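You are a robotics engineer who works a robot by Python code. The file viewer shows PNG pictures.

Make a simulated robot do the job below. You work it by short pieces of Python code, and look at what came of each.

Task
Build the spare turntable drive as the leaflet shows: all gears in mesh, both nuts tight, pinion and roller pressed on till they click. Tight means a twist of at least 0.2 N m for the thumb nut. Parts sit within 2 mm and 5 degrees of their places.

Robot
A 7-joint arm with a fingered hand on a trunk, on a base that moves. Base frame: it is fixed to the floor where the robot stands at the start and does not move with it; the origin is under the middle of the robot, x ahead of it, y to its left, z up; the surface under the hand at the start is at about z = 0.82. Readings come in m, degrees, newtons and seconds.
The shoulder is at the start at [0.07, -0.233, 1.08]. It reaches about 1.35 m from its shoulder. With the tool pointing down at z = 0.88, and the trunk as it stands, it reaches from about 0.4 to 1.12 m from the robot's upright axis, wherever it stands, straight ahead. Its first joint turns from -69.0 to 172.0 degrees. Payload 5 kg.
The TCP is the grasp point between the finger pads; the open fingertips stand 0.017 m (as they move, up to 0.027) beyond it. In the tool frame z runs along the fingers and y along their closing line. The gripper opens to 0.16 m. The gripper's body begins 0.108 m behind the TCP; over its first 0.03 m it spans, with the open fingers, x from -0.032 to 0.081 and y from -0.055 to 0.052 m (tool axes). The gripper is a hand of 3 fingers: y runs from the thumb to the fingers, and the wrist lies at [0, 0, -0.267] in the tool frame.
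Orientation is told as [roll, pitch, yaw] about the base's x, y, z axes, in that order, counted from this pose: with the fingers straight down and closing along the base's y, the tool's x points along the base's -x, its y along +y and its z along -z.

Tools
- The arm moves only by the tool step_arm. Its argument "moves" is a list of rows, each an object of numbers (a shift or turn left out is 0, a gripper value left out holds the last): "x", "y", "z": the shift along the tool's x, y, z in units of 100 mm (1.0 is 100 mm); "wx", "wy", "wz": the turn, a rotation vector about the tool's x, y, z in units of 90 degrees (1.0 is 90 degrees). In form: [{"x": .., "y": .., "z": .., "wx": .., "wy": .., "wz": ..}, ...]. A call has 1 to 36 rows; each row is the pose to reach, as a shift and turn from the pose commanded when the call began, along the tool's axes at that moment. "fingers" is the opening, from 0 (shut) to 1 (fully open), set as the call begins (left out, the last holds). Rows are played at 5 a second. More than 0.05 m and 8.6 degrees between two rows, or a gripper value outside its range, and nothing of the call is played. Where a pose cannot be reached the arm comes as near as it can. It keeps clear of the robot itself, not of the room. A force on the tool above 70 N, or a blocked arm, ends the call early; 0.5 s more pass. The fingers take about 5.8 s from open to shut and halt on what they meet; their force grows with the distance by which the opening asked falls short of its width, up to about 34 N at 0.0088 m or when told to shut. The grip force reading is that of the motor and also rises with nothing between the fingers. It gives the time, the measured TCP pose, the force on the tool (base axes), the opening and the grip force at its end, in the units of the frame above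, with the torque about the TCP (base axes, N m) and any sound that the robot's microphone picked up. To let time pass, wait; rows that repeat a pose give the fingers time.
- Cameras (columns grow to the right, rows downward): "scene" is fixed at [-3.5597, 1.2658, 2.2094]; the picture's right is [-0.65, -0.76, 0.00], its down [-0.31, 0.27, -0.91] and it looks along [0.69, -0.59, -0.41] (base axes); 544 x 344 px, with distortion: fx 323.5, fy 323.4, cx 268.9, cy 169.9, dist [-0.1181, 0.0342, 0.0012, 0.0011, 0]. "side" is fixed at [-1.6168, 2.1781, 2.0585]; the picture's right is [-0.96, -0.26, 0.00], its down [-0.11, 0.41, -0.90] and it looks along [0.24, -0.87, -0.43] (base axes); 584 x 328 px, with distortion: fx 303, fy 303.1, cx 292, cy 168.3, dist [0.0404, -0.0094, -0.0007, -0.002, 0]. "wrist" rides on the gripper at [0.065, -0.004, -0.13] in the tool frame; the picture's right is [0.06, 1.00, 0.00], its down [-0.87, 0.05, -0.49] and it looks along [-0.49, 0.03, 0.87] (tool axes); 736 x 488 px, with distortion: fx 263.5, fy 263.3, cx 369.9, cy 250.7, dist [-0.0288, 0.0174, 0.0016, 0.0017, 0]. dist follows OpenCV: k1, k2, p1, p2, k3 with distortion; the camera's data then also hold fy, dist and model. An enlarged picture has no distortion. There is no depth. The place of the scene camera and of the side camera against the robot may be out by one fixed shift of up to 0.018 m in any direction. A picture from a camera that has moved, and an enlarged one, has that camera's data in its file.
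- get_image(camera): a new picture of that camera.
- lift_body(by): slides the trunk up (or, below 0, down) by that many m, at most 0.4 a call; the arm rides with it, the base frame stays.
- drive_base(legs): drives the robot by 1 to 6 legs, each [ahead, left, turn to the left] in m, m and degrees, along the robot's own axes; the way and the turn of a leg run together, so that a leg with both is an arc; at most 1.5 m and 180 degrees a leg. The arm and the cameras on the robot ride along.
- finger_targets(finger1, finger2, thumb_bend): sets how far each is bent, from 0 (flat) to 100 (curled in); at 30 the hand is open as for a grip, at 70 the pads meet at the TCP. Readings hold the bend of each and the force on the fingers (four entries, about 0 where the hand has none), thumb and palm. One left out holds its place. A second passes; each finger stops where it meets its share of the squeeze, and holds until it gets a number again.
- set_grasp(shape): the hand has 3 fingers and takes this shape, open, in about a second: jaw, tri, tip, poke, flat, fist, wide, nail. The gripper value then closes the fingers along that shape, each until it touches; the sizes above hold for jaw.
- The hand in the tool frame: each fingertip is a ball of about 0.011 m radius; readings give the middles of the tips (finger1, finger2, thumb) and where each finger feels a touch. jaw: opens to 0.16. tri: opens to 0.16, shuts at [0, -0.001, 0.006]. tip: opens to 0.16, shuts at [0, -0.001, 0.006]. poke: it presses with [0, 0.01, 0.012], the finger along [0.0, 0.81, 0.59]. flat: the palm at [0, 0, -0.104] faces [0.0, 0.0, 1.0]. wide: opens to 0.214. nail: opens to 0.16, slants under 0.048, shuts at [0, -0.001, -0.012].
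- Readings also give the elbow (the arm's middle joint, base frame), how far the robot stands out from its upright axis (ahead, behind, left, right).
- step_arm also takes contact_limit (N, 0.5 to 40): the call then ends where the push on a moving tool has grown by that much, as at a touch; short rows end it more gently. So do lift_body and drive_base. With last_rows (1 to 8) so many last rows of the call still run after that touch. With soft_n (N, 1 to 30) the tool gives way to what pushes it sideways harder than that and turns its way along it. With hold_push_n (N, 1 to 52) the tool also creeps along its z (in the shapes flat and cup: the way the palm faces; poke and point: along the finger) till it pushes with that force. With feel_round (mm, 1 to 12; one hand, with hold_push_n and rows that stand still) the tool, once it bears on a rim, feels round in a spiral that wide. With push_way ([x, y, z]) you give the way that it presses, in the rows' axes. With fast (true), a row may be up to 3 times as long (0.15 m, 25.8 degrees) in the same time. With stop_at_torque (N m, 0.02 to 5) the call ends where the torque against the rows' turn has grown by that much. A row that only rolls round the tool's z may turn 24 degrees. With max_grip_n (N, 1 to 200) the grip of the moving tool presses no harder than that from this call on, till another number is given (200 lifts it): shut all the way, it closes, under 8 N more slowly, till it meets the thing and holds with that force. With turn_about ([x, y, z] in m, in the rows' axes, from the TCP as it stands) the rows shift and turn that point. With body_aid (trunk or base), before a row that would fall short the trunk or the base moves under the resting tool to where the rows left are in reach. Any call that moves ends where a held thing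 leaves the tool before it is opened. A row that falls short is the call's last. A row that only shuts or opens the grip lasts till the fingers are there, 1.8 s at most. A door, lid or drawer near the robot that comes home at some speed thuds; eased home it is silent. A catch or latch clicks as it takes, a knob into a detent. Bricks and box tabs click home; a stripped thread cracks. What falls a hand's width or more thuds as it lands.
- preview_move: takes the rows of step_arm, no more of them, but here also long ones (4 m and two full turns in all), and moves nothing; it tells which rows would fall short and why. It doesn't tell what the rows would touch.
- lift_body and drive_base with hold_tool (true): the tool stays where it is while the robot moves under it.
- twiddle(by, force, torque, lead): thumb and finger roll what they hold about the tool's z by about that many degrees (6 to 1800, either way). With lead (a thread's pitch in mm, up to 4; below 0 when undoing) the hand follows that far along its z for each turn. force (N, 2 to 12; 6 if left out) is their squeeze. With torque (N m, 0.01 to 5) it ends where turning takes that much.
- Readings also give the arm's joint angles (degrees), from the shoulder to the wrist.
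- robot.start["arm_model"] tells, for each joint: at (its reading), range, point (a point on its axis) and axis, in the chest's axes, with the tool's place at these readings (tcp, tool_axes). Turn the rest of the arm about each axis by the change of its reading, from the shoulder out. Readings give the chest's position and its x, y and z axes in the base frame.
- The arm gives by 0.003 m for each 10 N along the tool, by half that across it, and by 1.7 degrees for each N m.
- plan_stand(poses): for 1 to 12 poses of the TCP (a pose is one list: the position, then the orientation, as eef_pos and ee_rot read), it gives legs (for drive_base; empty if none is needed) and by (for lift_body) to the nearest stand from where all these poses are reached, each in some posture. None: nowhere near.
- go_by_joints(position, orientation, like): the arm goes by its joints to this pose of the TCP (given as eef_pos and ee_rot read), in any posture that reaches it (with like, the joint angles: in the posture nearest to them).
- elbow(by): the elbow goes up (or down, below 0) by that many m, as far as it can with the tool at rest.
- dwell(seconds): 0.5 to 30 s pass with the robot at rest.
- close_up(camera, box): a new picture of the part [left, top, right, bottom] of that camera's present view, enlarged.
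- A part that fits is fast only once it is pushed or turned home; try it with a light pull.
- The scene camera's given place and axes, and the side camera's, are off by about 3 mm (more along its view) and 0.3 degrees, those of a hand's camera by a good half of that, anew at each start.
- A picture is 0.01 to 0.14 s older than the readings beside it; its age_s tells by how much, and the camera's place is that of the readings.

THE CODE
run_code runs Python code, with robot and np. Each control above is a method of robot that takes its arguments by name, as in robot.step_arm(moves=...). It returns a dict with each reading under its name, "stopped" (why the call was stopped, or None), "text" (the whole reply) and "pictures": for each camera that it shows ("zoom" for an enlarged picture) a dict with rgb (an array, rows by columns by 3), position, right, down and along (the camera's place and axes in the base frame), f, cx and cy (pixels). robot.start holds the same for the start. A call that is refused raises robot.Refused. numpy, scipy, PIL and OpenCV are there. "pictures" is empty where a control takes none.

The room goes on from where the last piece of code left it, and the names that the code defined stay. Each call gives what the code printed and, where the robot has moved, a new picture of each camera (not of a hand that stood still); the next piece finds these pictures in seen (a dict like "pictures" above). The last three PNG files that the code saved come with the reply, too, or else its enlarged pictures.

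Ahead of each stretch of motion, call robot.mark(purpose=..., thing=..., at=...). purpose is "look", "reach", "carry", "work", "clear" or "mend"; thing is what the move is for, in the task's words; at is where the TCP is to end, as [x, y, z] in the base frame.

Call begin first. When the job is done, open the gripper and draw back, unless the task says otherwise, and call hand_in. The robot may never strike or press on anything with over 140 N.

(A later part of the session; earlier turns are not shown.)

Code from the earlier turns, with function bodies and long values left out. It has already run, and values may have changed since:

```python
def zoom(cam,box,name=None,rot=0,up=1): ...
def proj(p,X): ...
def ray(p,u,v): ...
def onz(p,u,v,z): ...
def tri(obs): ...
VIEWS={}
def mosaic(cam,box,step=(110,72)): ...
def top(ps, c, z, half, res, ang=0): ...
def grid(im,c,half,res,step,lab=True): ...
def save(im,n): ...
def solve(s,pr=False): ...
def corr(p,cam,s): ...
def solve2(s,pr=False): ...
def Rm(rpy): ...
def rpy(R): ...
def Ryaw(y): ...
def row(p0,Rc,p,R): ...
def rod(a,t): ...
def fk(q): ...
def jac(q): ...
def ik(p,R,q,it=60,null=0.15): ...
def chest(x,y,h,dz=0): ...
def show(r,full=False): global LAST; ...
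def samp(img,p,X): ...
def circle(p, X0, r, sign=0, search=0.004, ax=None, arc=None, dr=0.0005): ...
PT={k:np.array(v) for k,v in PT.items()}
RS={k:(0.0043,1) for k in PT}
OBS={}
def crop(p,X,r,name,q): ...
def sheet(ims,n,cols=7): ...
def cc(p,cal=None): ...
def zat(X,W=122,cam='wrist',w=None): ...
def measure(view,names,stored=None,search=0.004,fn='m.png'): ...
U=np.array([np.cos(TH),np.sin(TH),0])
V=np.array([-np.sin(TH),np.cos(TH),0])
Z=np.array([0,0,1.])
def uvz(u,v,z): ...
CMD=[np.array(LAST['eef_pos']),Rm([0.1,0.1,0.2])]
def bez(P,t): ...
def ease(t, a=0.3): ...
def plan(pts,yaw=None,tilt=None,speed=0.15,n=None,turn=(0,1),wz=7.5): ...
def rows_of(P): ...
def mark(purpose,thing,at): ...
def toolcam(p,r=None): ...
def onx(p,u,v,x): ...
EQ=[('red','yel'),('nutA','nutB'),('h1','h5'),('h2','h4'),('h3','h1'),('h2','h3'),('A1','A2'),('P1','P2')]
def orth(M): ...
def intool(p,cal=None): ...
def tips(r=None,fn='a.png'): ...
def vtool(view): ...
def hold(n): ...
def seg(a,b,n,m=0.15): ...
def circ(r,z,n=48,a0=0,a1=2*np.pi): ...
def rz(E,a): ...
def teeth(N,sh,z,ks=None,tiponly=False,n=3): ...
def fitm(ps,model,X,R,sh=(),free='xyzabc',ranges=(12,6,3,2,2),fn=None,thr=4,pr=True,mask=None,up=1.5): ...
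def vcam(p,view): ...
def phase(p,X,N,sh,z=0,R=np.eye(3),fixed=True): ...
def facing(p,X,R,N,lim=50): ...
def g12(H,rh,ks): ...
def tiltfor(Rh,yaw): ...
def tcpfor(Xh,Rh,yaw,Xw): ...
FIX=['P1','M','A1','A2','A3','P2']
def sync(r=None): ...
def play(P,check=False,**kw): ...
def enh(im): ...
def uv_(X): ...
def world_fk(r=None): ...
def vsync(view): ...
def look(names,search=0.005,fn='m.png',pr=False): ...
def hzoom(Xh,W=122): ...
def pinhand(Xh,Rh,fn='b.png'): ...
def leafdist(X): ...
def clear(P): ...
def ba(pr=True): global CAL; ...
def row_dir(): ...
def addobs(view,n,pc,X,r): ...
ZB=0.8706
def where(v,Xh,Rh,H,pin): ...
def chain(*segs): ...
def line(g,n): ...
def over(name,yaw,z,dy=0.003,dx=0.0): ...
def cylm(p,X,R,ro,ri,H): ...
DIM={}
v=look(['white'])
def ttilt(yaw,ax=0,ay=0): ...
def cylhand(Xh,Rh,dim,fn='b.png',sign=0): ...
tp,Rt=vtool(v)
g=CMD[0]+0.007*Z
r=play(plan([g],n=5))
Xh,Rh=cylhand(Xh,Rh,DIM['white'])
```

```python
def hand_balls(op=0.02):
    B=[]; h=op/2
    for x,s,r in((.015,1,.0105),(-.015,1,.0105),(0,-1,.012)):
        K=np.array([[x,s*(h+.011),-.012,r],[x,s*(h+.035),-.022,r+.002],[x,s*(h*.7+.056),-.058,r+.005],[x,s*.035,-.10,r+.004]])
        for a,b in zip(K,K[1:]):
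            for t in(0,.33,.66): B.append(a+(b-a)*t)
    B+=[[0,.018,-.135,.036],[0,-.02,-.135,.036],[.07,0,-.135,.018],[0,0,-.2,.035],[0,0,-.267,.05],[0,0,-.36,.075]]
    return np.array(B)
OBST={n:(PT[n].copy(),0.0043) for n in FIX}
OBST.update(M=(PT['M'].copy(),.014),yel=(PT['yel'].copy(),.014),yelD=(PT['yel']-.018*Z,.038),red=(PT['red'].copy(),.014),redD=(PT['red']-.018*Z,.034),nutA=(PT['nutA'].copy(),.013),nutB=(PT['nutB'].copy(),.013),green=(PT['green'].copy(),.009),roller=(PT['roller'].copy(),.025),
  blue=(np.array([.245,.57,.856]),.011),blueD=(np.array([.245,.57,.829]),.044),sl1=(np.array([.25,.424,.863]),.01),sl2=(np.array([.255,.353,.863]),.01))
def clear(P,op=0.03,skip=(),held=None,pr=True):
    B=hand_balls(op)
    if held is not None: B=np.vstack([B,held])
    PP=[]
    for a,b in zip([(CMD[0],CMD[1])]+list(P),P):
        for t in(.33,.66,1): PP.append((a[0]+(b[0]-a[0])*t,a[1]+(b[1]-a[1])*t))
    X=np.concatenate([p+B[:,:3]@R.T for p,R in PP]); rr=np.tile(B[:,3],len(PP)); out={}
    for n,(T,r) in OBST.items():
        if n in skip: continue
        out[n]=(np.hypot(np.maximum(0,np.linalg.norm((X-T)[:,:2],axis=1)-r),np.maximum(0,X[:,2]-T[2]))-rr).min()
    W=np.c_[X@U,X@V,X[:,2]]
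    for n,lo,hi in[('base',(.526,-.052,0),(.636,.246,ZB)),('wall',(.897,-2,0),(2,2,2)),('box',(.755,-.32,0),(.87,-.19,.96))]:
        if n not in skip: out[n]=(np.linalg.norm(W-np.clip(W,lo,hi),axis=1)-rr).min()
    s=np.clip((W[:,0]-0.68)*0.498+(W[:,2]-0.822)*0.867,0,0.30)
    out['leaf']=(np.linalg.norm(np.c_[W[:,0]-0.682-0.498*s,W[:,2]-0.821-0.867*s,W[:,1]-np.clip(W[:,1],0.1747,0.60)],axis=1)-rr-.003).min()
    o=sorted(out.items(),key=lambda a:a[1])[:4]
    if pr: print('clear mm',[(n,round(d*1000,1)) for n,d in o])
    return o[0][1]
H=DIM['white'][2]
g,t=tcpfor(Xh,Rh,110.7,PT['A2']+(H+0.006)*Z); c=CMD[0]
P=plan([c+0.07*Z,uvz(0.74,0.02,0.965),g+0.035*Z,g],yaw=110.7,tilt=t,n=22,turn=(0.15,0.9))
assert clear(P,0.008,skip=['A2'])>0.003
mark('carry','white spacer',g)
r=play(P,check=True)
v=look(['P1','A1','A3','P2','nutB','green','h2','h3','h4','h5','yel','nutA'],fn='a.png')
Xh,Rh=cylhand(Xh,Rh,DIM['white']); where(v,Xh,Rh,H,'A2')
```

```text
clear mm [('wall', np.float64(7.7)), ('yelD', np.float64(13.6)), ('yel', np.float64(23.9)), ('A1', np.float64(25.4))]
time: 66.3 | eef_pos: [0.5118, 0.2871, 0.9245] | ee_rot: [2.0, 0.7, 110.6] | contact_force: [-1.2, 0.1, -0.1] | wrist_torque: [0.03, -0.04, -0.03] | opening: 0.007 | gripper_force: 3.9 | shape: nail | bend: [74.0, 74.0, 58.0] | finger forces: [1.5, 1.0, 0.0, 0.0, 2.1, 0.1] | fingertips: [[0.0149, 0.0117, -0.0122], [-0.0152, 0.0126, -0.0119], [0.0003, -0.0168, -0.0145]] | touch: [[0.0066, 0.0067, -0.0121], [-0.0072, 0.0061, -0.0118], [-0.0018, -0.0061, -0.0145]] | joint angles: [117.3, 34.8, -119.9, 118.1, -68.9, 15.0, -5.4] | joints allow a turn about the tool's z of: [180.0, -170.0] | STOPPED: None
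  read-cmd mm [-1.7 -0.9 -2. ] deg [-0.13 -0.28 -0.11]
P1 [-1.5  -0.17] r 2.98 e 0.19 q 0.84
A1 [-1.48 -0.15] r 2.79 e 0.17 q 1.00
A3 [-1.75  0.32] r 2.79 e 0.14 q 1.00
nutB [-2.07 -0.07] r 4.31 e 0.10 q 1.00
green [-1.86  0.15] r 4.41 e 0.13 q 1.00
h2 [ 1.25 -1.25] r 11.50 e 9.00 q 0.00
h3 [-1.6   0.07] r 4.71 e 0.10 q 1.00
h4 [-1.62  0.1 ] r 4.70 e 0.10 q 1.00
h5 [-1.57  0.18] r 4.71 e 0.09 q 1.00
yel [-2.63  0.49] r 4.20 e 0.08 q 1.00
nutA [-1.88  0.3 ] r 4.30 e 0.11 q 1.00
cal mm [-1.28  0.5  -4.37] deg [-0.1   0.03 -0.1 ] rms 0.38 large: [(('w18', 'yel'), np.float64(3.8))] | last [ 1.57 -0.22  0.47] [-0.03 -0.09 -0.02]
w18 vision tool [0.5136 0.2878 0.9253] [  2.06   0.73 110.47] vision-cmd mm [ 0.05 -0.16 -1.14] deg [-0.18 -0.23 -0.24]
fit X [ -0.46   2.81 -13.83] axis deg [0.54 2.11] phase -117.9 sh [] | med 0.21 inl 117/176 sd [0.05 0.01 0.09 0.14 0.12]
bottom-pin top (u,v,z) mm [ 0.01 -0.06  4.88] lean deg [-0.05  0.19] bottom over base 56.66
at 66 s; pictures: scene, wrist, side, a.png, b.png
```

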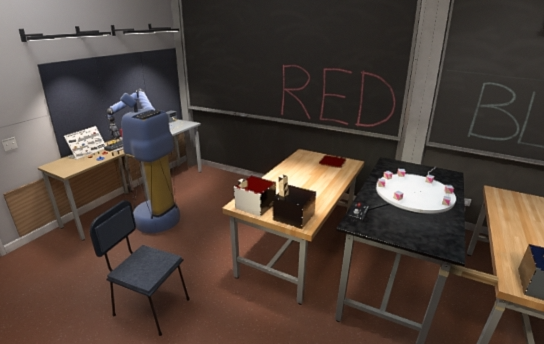

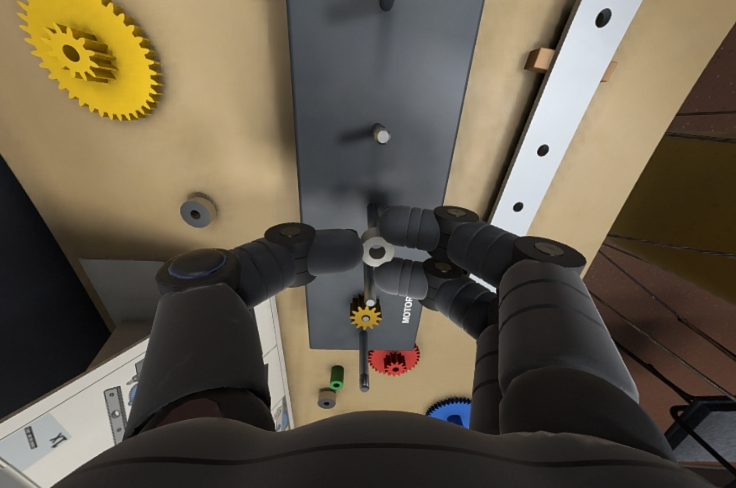

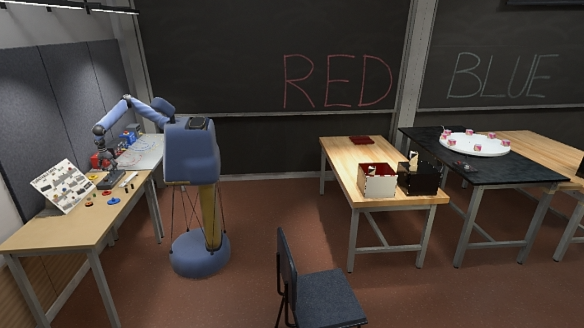

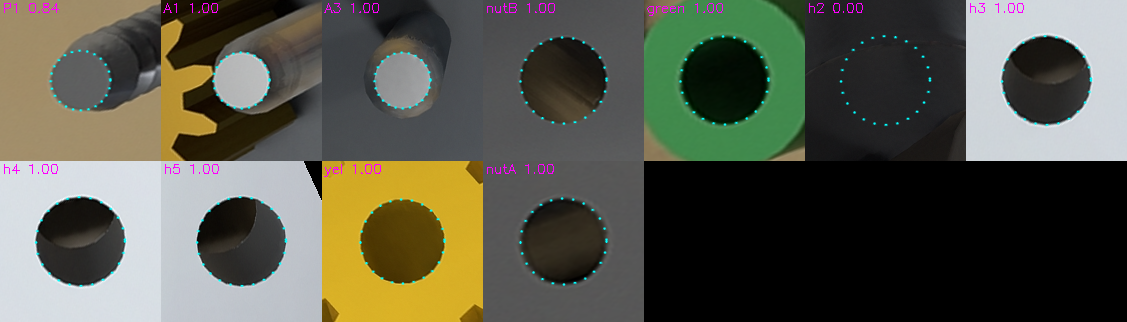

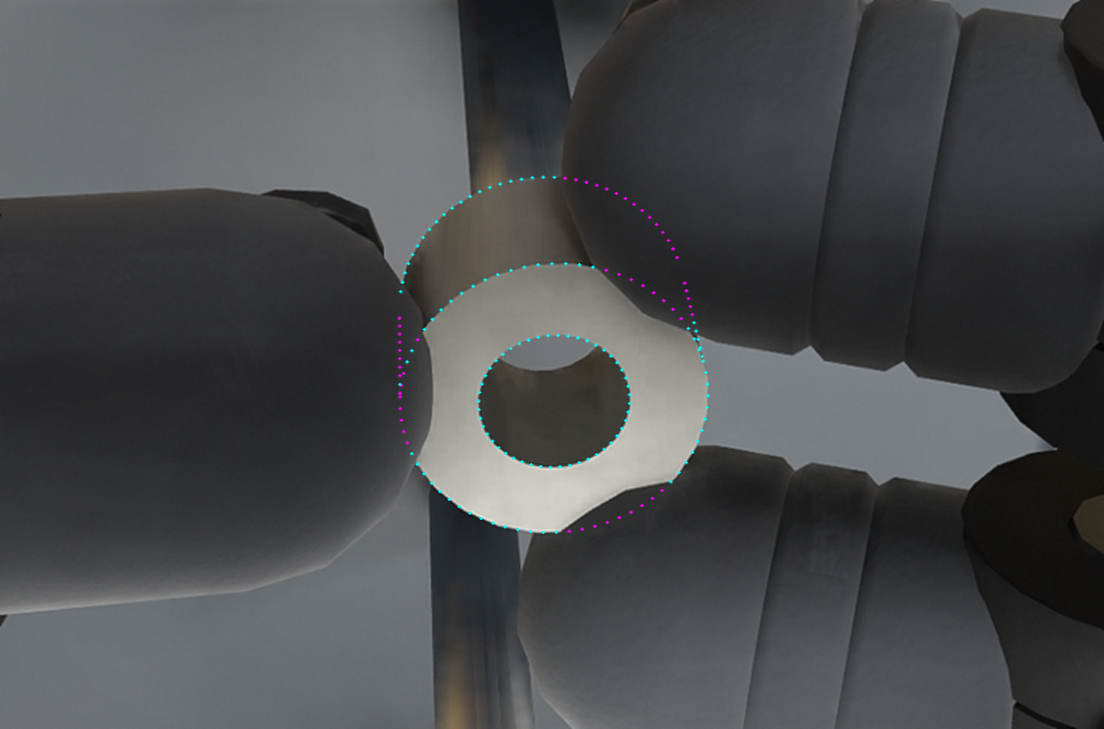

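```python
PT['yel2']=PT['yel'].copy(); RS['yel2']=RS['yel']; OBS['w18','yel2']=OBS.pop(('w18','yel')); EQ.append(('yel2','yel')); ba(False); print((PT['yel2']-PT['yel'])*1000)
T,B,Rw=where(v,Xh,Rh,H,'A2'); vsync(v)
g1=CMD[0]+(PT['A2']-B)*[1,1,0]-0.003*Z; g2=g1*[1,1,0]+(CMD[0][2]-(B[2]-ZB)+0.0004)*Z
mark('carry','white spacer',g2)
r=play(chain(lambda:line(g1,2),lambda:line(g1-0.008*Z,4),lambda:line(g2+0.003*Z,9),lambda:line(g2,2)),check=True,contact_limit=3)
v=look(['A3','nutB','h3','h4','h5','yel2'],fn='a.png')
Xh,Rh=cylhand(Xh,Rh,DIM['white']); where(v,Xh,Rh,H,'A2')
```

```text
cal mm [-1.28  0.5  -4.37] deg [-0.1   0.03 -0.1 ] rms 0.28 large: [] | last [ 1.52 -0.13  0.33] [-0.04 -0.11 -0.03]
[-0.2265  0.3836  0.0001]
bottom-pin top (u,v,z) mm [ 0.01 -0.01  4.8 ] lean deg [-0.06  0.2 ] bottom over base 56.51
vision-cmd mm [-0.01 -0.06 -1.28] deg [-0.18 -0.24 -0.24]
time: 70.0 | eef_pos: [0.5138, 0.287, 0.8688] | ee_rot: [2.0, 0.7, 110.6] | contact_force: [-0.5, 0.5, 0.8] | wrist_torque: [0.0, 0.02, -0.01] | opening: 0.0064 | gripper_force: 3.4 | shape: nail | bend: [74.0, 74.0, 58.0] | finger forces: [1.7, 1.0, 0.0, 0.1, 2.6, 0.1] | fingertips: [[0.0149, 0.0117, -0.0122], [-0.0152, 0.0126, -0.0119], [0.0003, -0.0168, -0.0145]] | touch: [[0.0078, 0.0074, -0.0114], [-0.0075, 0.0059, -0.0119], [-0.0006, -0.0091, -0.0115]] | joint angles: [113.1, 34.1, -121.7, 117.4, -66.5, 10.4, -5.6] | joints allow a turn about the tool's z of: [180.0, -170.0] | STOPPED: None
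  read-cmd mm [ 0.3 -0.9 -0.3] deg [ 0.05 -0.03  0.14]
A3 [-2.1  0.4] r 2.79 e 0.23 q 1.00
nutB [-2.26  0.35] r 4.32 e 0.08 q 1.00
h3 [-2.37  0.34] r 4.72 e 0.11 q 1.00
h4 [-2.32  0.24] r 4.72 e 0.13 q 1.00
cal mm [-1.28  0.5  -4.37] deg [-0.1   0.03 -0.1 ] rms 0.28 large: [] | last [ 2.03 -0.36 -0.07] [ 0.02 -0.05 -0.02]
w19 vision tool [0.5134 0.288  0.8693] [  2.06   0.7  110.46] vision-cmd mm [-0.07  0.02  0.18] deg [ 0.03  0.02 -0.  ]
fit X [-8.99  4.35 -4.81] axis deg [ 5.05 -3.04] phase -117.85 sh [] | med 0.92 inl 43/176 sd [0.13 0.03 0.24 0.26 0.27]
bottom-pin top (u,v,z) mm [ -2.89   9.35 -60.11] lean deg [ 5.08 -4.36] bottom over base -8.4
at 70 s; pictures: scene, wrist, side, a.png, b.png
```

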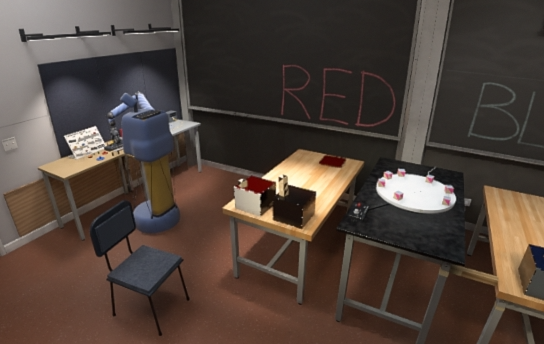

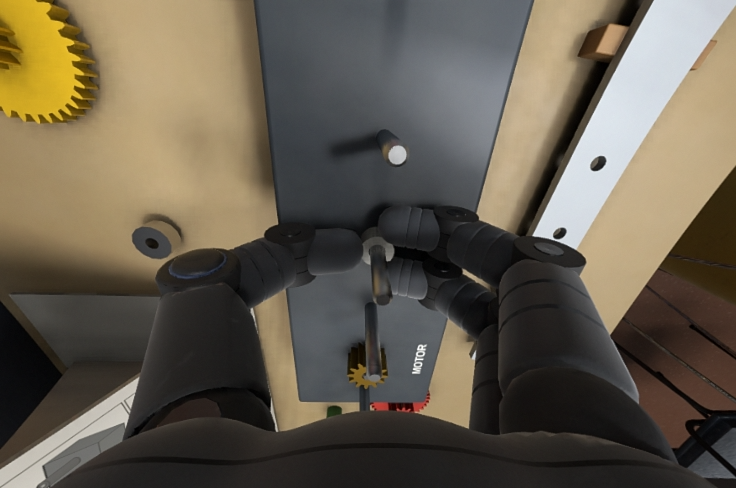

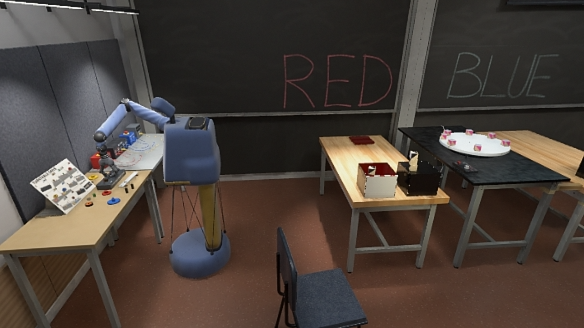

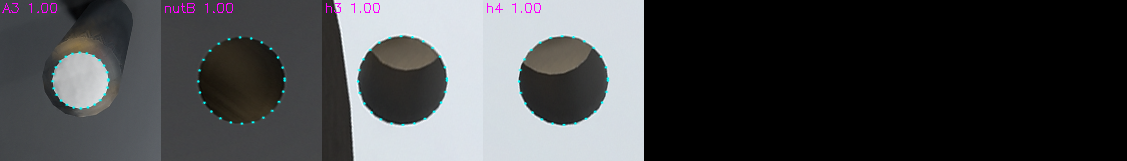

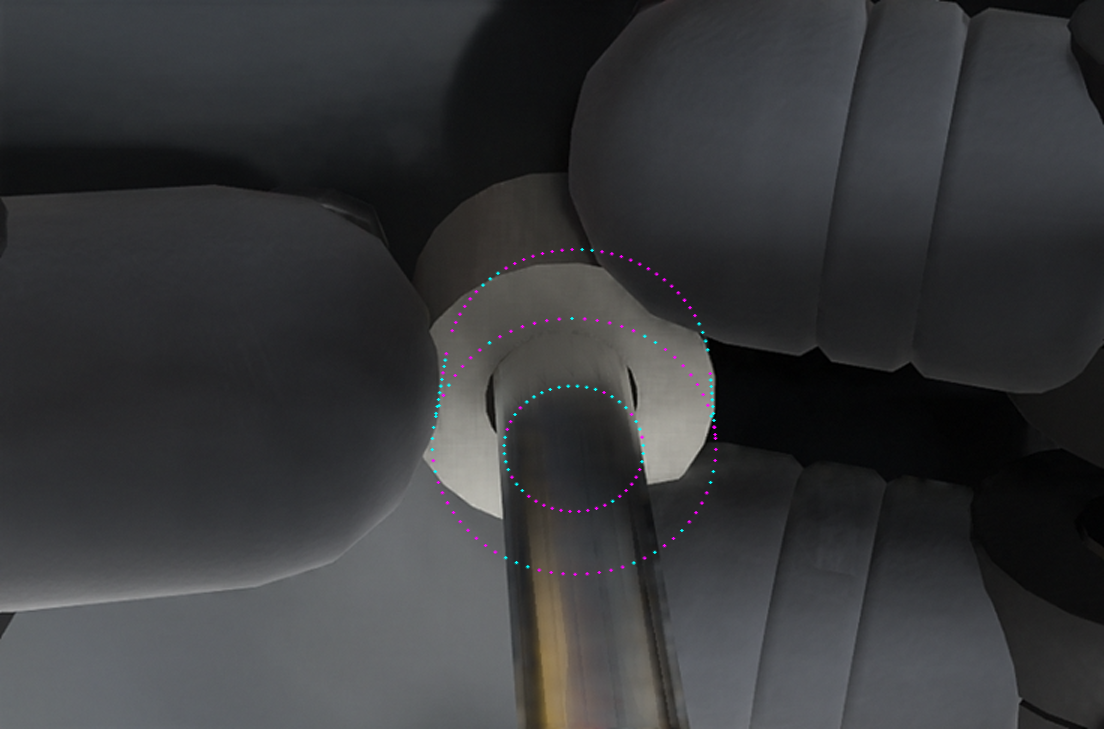

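```python
vsync(v)
g=CMD[0]*[1,1,0]+0.936*Z
mark('clear','white spacer',g)
r=play(chain(lambda:hold(3),lambda:plan([g],tilt=[0,0,0],n=6)),check=True,fingers=0.028/0.16)
OBST['white']=(np.r_[PT['A2'][:2],ZB+.012],.009)
for yaw in(110,100,95):
    g=over('green',yaw,0.8245); P=plan([CMD[0]+0.03*Z+0.02*V,g+0.17*Z-0.06*V,g+0.09*Z,g+0.03*Z],yaw=yaw,tilt=[0,0,0],n=15); clear(P+[(g,P[-1][1])],0.028,skip=['green'])
yaw=100; g=over('green',yaw,0.8245); P=plan([CMD[0]+0.03*Z+0.02*V,g+0.17*Z-0.06*V,g+0.09*Z,g+0.03*Z],yaw=yaw,tilt=[0,0,0],n=15)
assert clear(P,0.028)>0.004
mark('reach','green spacer',g)
r=play(P,check=True)
v=look(['green','nutA','roller','red','P1'],fn='a.png')
pw=vcam(VIEWS[v][0],v); n='green'
_,_,s,_=fitm(pw,lambda s:cylm(pw,PT[n],np.eye(3),*(s/1000)),PT[n],np.eye(3),[9,4.4,24],'xy',fn='b.png')
```

```text
vision-cmd mm [-0.07  0.02  0.18] deg [ 0.03  0.02 -0.  ]
time: 73.2 | eef_pos: [0.5132, 0.2874, 0.9349] | ee_rot: [0.4, 0.0, 110.7] | contact_force: [-0.4, 0.5, 0.1] | wrist_torque: [0.0, 0.04, -0.04] | opening: 0.0286 | gripper_force: 0.0 | shape: nail | bend: [68.0, 68.0, 53.0] | finger forces: [0.0, 0.0, 0.0, 0.0, 0.1, 0.0] | fingertips: [[0.015, 0.0248, -0.0118], [-0.0146, 0.0239, -0.012], [-0.0005, -0.0266, -0.0126]] | joint angles: [118.4, 35.6, -119.5, 119.4, -68.4, 14.0, -4.7] | joints allow a turn about the tool's z of: [180.0, -170.0] | STOPPED: None
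  read-cmd mm [-0.2 -0.6 -1.1] deg [-0.14  0.37  0.24]
clear mm [('redD', np.float64(4.7)), ('red', np.float64(7.0)), ('leaf', np.float64(15.2)), ('A2', np.float64(22.7))]
clear mm [('redD', np.float64(5.9)), ('red', np.float64(12.2)), ('leaf', np.float64(16.0)), ('A2', np.float64(22.7))]
clear mm [('redD', np.float64(7.1)), ('red', np.float64(15.7)), ('leaf', np.float64(16.8)), ('A2', np.float64(22.7))]
clear mm [('green', np.float64(17.1)), ('A2', np.float64(22.7)), ('P1', np.float64(26.8)), ('red', np.float64(26.8))]
time: 76.4 | eef_pos: [0.4514, 0.535, 0.8545] | ee_rot: [0.0, -0.1, 100.4] | contact_force: [-0.9, -0.2, 0.2] | wrist_torque: [0.05, 0.02, 0.0] | opening: 0.0286 | gripper_force: 0.1 | shape: nail | bend: [68.0, 68.0, 53.0] | finger forces: [0.0, 0.0, 0.1, 0.0, 0.0, 0.0] | fingertips: [[0.015, 0.0248, -0.0118], [-0.0146, 0.0239, -0.012], [-0.0005, -0.0266, -0.0126]] | joint angles: [107.5, 10.0, -115.2, 100.9, -65.2, 12.5, 14.9] | joints allow a turn about the tool's z of: [160.0, -200.0] | STOPPED: None
  read-cmd mm [-0.  -0.7  0. ] deg [0.1  0.02 0.4 ]
green [ 0.91 -0.58] r 4.43 e 0.12 q 1.00
nutA [ 0.89 -0.65] r 4.32 e 0.15 q 1.00
roller [ 1.02 -0.65] r 8.19 e 0.13 q 1.00
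red [ 1.14 -0.4 ] r 4.20 e 0.12 q 1.00
cal mm [-1.28  0.5  -4.37] deg [-0.1   0.03 -0.1 ] rms 0.28 large: [] | last [-0.77  0.34  0.44] [-0.09 -0.01 -0.  ]
w20 vision tool [0.4503 0.5366 0.8553] [  0.13  -0.04 100.23] vision-cmd mm [-1.11  0.91  0.79] deg [0.01 0.13 0.23]
fit X [448.57 535.09 844.25] axis deg [0. 0.] phase 0.0 sh [ 8.99  4.43 24.02] | med 0.24 inl 166/176 sd [0.01 0.01 0.01 0.01 0.06]
at 76 s; pictures: scene, wrist, side, a.png, b.png
```

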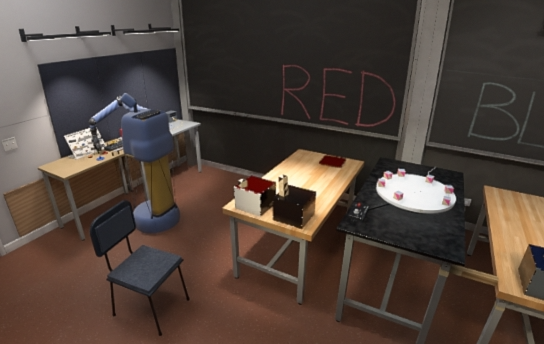

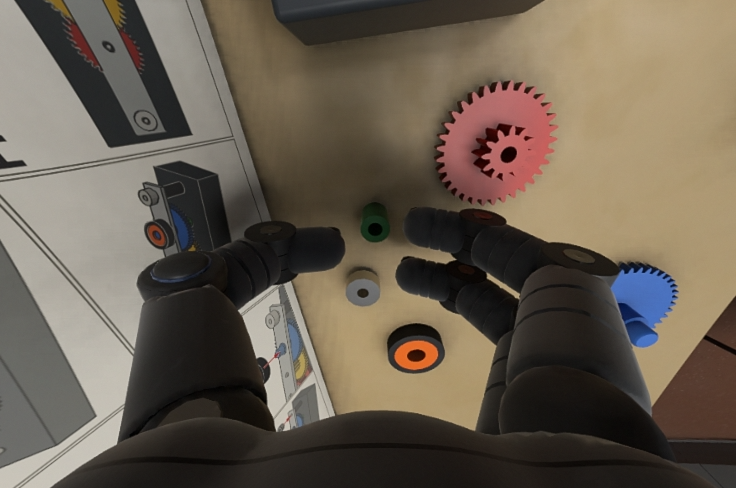

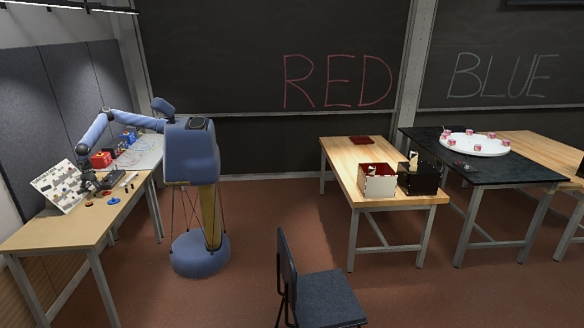

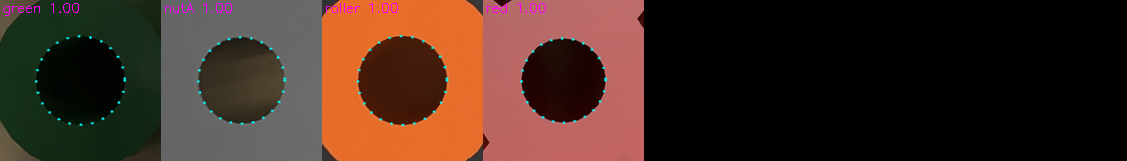

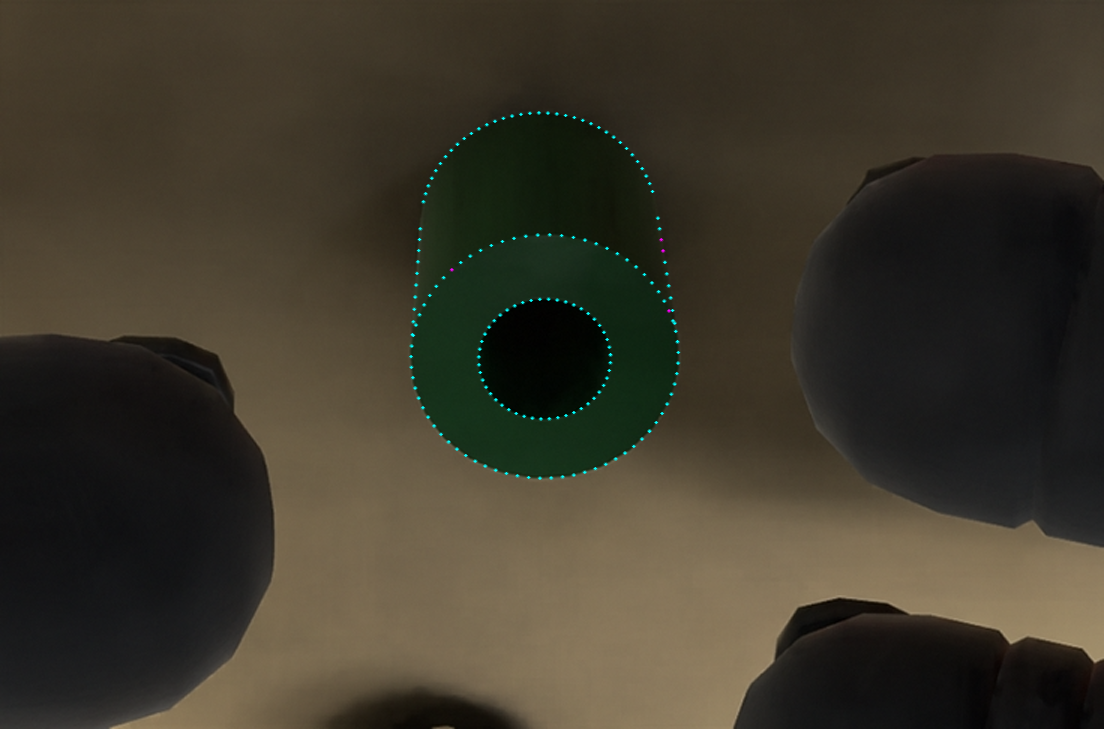

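```python
DIM['green']=np.array([9.0,4.42,24])/1000; H=0.024
vsync(v)
g=over('green',100,0.8225,dy=0.0023)
mark('reach','green spacer',g)
r=play(plan([g+0.02*Z,g],yaw=100,tilt=ttilt(100,-1.5),n=5),check=True,fingers=0.024/0.16)
r=play(hold(6),fingers=0,max_grip_n=4)
v=look(['nutA','roller','red']); tp,Rt=vtool(v)
Xh,Rh=cylhand(Rt.T@(PT['green']-tp),Rt.T,DIM['green'])
```

```text
vision-cmd mm [-1.11  0.91  0.79] deg [0.01 0.13 0.23]
time: 77.9 | eef_pos: [0.4516, 0.5337, 0.8215] | ee_rot: [1.2, -0.1, 99.9] | contact_force: [0.5, -0.4, -0.3] | wrist_torque: [-0.02, -0.03, 0.0] | opening: 0.0234 | gripper_force: 0.1 | shape: nail | bend: [69.0, 69.0, 55.0] | finger forces: [0.0, 0.0, 0.1, 0.0, 0.0, 0.0] | fingertips: [[0.015, 0.0232, -0.0109], [-0.0147, 0.0222, -0.0107], [0.0001, -0.0245, -0.0127]] | joint angles: [104.8, 9.9, -116.0, 99.5, -64.3, 11.6, 14.2] | joints allow a turn about the tool's z of: [160.0, -200.0] | STOPPED: None
  read-cmd mm [ 0.8 -1.8 -1. ] deg [ 0.15 -0.28 -0.1 ]
time: 80.3 | eef_pos: [0.4515, 0.5338, 0.8214] | ee_rot: [1.2, -0.1, 99.9] | contact_force: [-0.3, -0.2, 0.0] | mean force: [-0.01, 0.07, 0.07] | wrist_torque: [-0.03, 0.03, -0.03] | opening: 0.005 | gripper_force: 4.0 | shape: nail | bend: [74.0, 74.0, 58.0] | finger forces: [1.3, 1.4, 0.0, 0.0, 2.5, 0.0] | fingertips: [[0.0148, 0.011, -0.0117], [-0.0146, 0.0117, -0.0128], [-0.0003, -0.0166, -0.0123]] | touch: [[0.0079, 0.0044, -0.0118], [-0.0079, 0.0061, -0.0119], [0.0005, -0.0064, -0.0128]] | joint angles: [104.8, 9.9, -116.0, 99.6, -64.3, 11.5, 14.2] | joints allow a turn about the tool's z of: [160.0, -200.0] | STOPPED: None
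  read-cmd mm [ 0.7 -1.7 -1.1] deg [ 0.15 -0.28 -0.1 ]
nutA [-0.87 -0.07] r 4.30 e 0.15 q 1.00
roller [-0.4  -0.54] r 8.13 e 0.14 q 1.00
red [-0.52  0.76] r 4.19 e 0.17 q 1.00
cal mm [-1.28  0.5  -4.37] deg [-0.1   0.03 -0.1 ] rms 0.28 large: [] | last [ 0.95 -0.68  0.74] [0.04 0.01 0.  ]
w21 vision tool [0.4508 0.535  0.8213] [ 1.35 -0.08 99.73] vision-cmd mm [-0.03 -0.54 -1.18] deg [ 0.11 -0.13 -0.27]
fit X [ -0.29   2.75 -23.54] axis deg [-0.78  2.59] phase -80.28 sh [] | med 0.24 inl 144/176 sd [0.04 0.01 0.06 0.09 0.06]
at 80 s; pictures: scene, wrist, side, m.png, b.png
```

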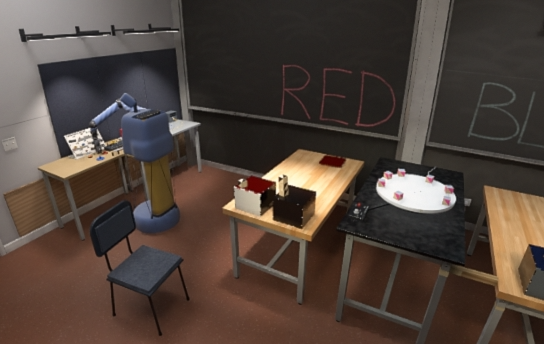

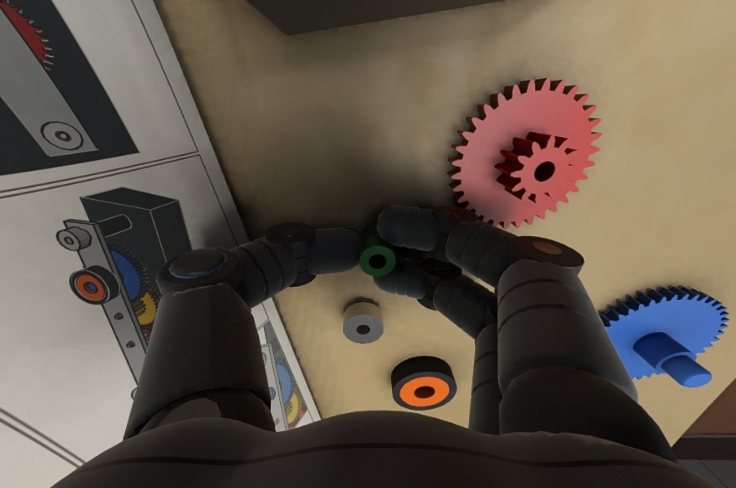

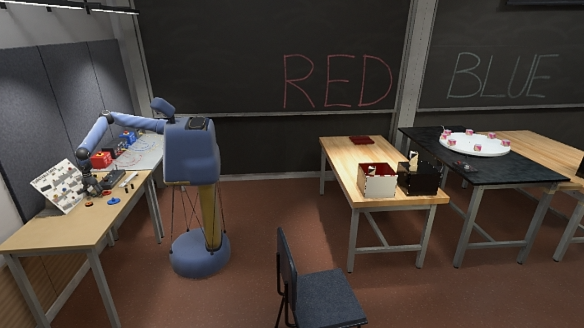

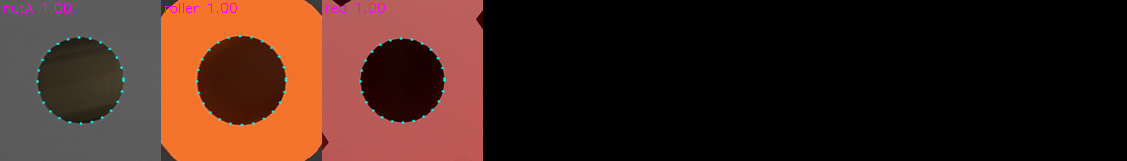

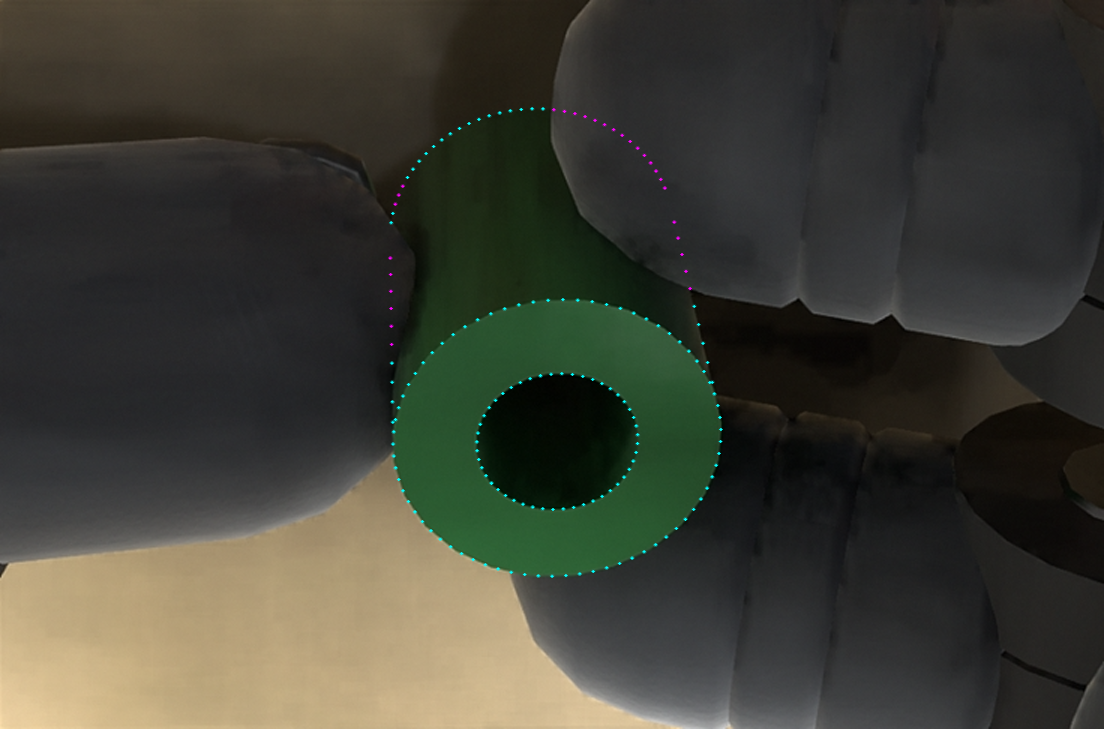

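```python
BLUEV=[(v,zoom('wrist',[590,280,736,395]))]
vsync(v); del OBST['green']
g,t=tcpfor(Xh,Rh,110.7,PT['A3']+(H+0.006)*Z); c=CMD[0]
P=plan([c+0.10*Z,c+0.17*Z-0.04*V,g+0.035*Z+0.03*V,g+0.025*Z,g],yaw=110.7,tilt=t,n=20,turn=(0.15,0.9))
assert clear(P,0.006,held=[[0,.002,-.005,.011]])>0
mark('carry','green spacer',g)
r=play(P,check=True)
v=look(['P1','A1','A2','P2','nutB','h3','h4','h5','yel2'],fn='a.png')
Xh,Rh=cylhand(Xh,Rh,DIM['green']); where(v,Xh,Rh,H,'A3')
```

```text
vision-cmd mm [-0.03 -0.54 -1.18] deg [ 0.11 -0.13 -0.27]
clear mm [('A3', np.float64(0.8)), ('redD', np.float64(7.2)), ('red', np.float64(15.5)), ('P1', np.float64(19.4))]
time: 84.5 | eef_pos: [0.5328, 0.2367, 0.9263] | ee_rot: [2.7, -0.7, 111.0] | contact_force: [0.1, 0.0, 0.4] | wrist_torque: [0.0, 0.02, 0.02] | opening: 0.0048 | gripper_force: 3.5 | shape: nail | bend: [74.0, 74.0, 59.0] | finger forces: [1.4, 2.0, 0.0, 0.0, 3.2, 0.1] | fingertips: [[0.0148, 0.011, -0.0117], [-0.0146, 0.0117, -0.0128], [-0.0003, -0.0166, -0.0123]] | touch: [[0.0088, 0.0044, -0.0118], [-0.0081, 0.0053, -0.0117], [0.0001, -0.0073, -0.013]] | joint angles: [118.4, 40.9, -121.4, 118.9, -69.4, 15.2, -11.2] | joints allow a turn about the tool's z of: [180.0, -160.0] | STOPPED: None
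  read-cmd mm [ 0.8 -0.5  0.7] deg [-0.12  0.08  0.32]
P1 [ 5.   -1.75] r 3.00 e 9.00 q 0.00
A1 [-1.2  -0.27] r 2.77 e 0.18 q 0.91
A2 [-1.29 -0.12] r 2.79 e 0.20 q 1.00
P2 [-2.58  0.57] r 2.97 e 0.15 q 1.00
nutB [ 6.79 -3.65] r 17.15 e 0.45 q 0.19
h3 [ 5. -5.] r 4.60 e 9.00 q 0.00
h4 [-1.38  0.37] r 4.69 e 0.10 q 1.00
h5 [-1.46  0.52] r 4.70 e 0.09 q 1.00
yel2 [-2.36 -0.17] r 4.20 e 0.07 q 1.00
cal mm [-1.28  0.5  -4.37] deg [-0.1   0.03 -0.1 ] rms 0.27 large: [] | last [ 1.48 -0.32  0.6 ] [ 0.   -0.09  0.02]
w22 vision tool [0.5333 0.2373 0.9257] [  2.74  -0.68 110.86] vision-cmd mm [1.34 0.1  0.03] deg [-0.15  0.1   0.18]
fit X [  0.09   1.9  -23.57] axis deg [ 0.99 -0.91] phase -80.27 sh [] | med 0.24 inl 146/176 sd [0.04 0.01 0.06 0.06 0.06]
bottom-pin top (u,v,z) mm [ 0.73 -0.07  6.11] lean deg [ 3.65 -1.65] bottom over base 54.77
at 85 s; pictures: scene, wrist, side, a.png, b.png
```

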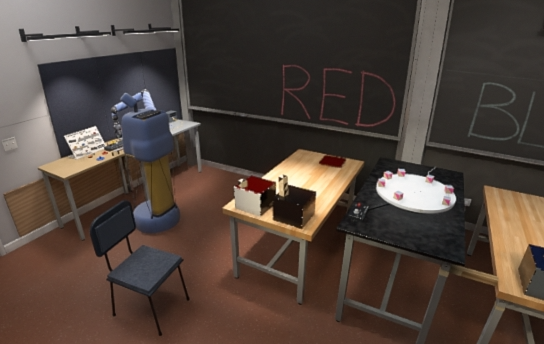

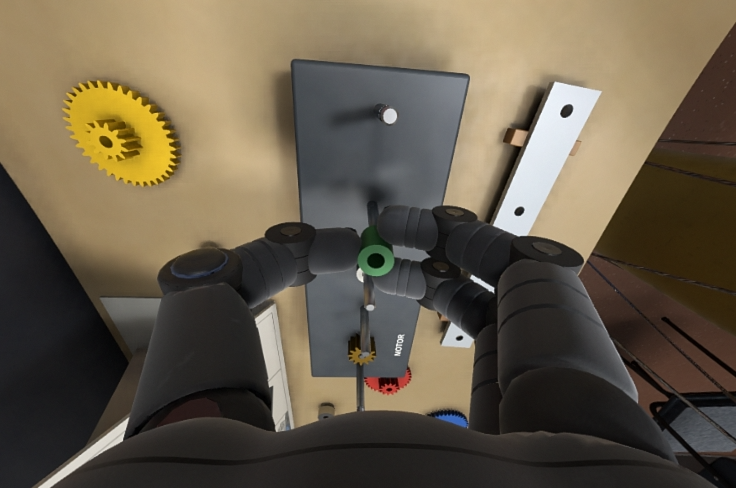

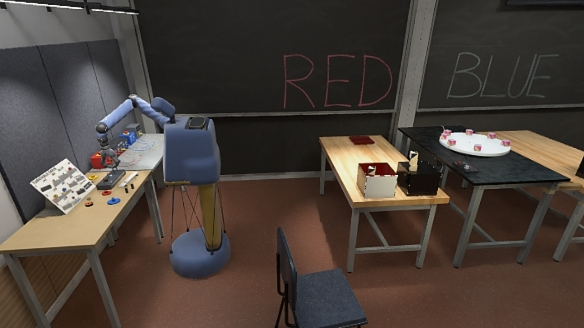

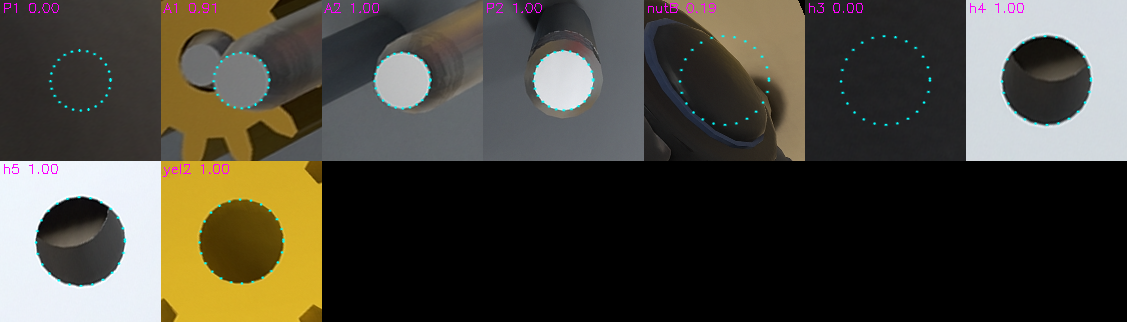

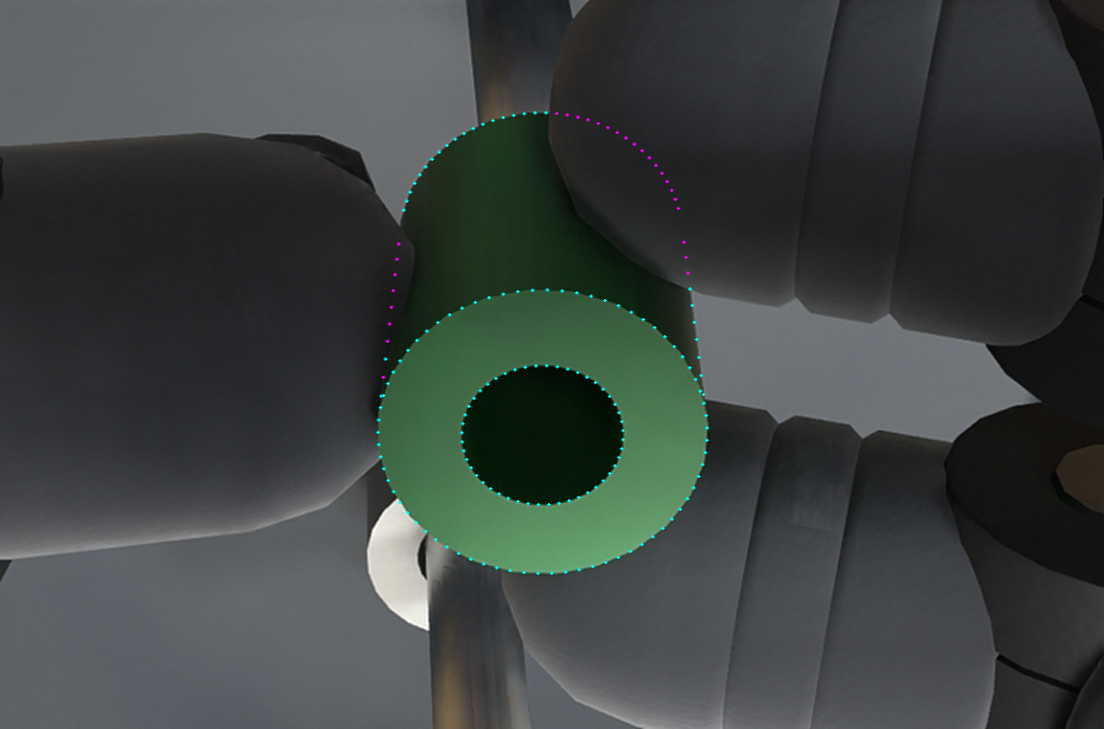

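```python
def insert_plan(Xh,Rh,H,pin,zend,yaw=110.7,gap=0.002,step=0.005):
    g1,t=tcpfor(Xh,Rh,yaw,PT[pin]+(H+gap)*Z); g2=g1-(PT[pin][2]+gap-zend)*Z
    n=max(1,int(np.ceil((g1[2]-0.008-g2[2]-0.003)/step)))
    return chain(lambda:plan([g1],yaw=yaw,tilt=t,n=3),lambda:line(g1-0.008*Z,4),lambda:line(g2+0.003*Z,n),lambda:line(g2,2)),g2
vsync(v)
P,g2=insert_plan(Xh,Rh,H,'A3',ZB+0.0003)
mark('carry','green spacer',g2)
r=play(P,check=True,contact_limit=3)
v=look(['P2','A2','h4','h5','yel2'],fn='m.png')
save(hzoom(Xh)['rgb'],'b.png')
```

```text
vision-cmd mm [1.34 0.1  0.03] deg [-0.15  0.1   0.18]
time: 88.4 | eef_pos: [0.5319, 0.2373, 0.8704] | ee_rot: [-1.1, 0.7, 111.1] | contact_force: [0.1, 1.0, -0.4] | wrist_torque: [0.0, 0.0, 0.03] | opening: 0.0044 | gripper_force: 3.9 | shape: nail | bend: [74.0, 74.0, 59.0] | finger forces: [1.8, 2.0, 0.0, 0.1, 3.2, 0.1] | fingertips: [[0.0148, 0.011, -0.0117], [-0.0151, 0.0114, -0.0111], [-0.0003, -0.0166, -0.0123]] | touch: [[0.009, 0.0047, -0.0123], [-0.0082, 0.0055, -0.0113], [-0.0004, -0.0073, -0.012]] | joint angles: [114.6, 40.0, -123.2, 120.6, -67.0, 6.3, -9.1] | joints allow a turn about the tool's z of: [180.0, -160.0] | STOPPED: None
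  read-cmd mm [-0.7  0.2 -1. ] deg [ 0.34 -0.08  0.41]
P2 [-1.09  1.32] r 3.02 e 0.26 q 0.99
A2 [-1.45  2.78] r 2.83 e 0.15 q 1.00
h4 [-2.28  1.72] r 4.73 e 0.12 q 0.56
h5 [-2.17  1.2 ] r 4.75 e 0.11 q 1.00
yel2 [-0.43  1.49] r 4.23 e 0.11 q 1.00
cal mm [-1.28  0.5  -4.37] deg [-0.1   0.03 -0.1 ] rms 0.27 large: [] | last [ 0.97 -1.28 -0.89] [-0.05 -0.11  0.08]
w23 vision tool [0.5325 0.2376 0.8709] [ -0.99   0.67 110.86] vision-cmd mm [-0.07  0.52 -0.48] deg [0.33 0.03 0.16]
at 88 s; pictures: scene, wrist, side, m.png, b.png
```

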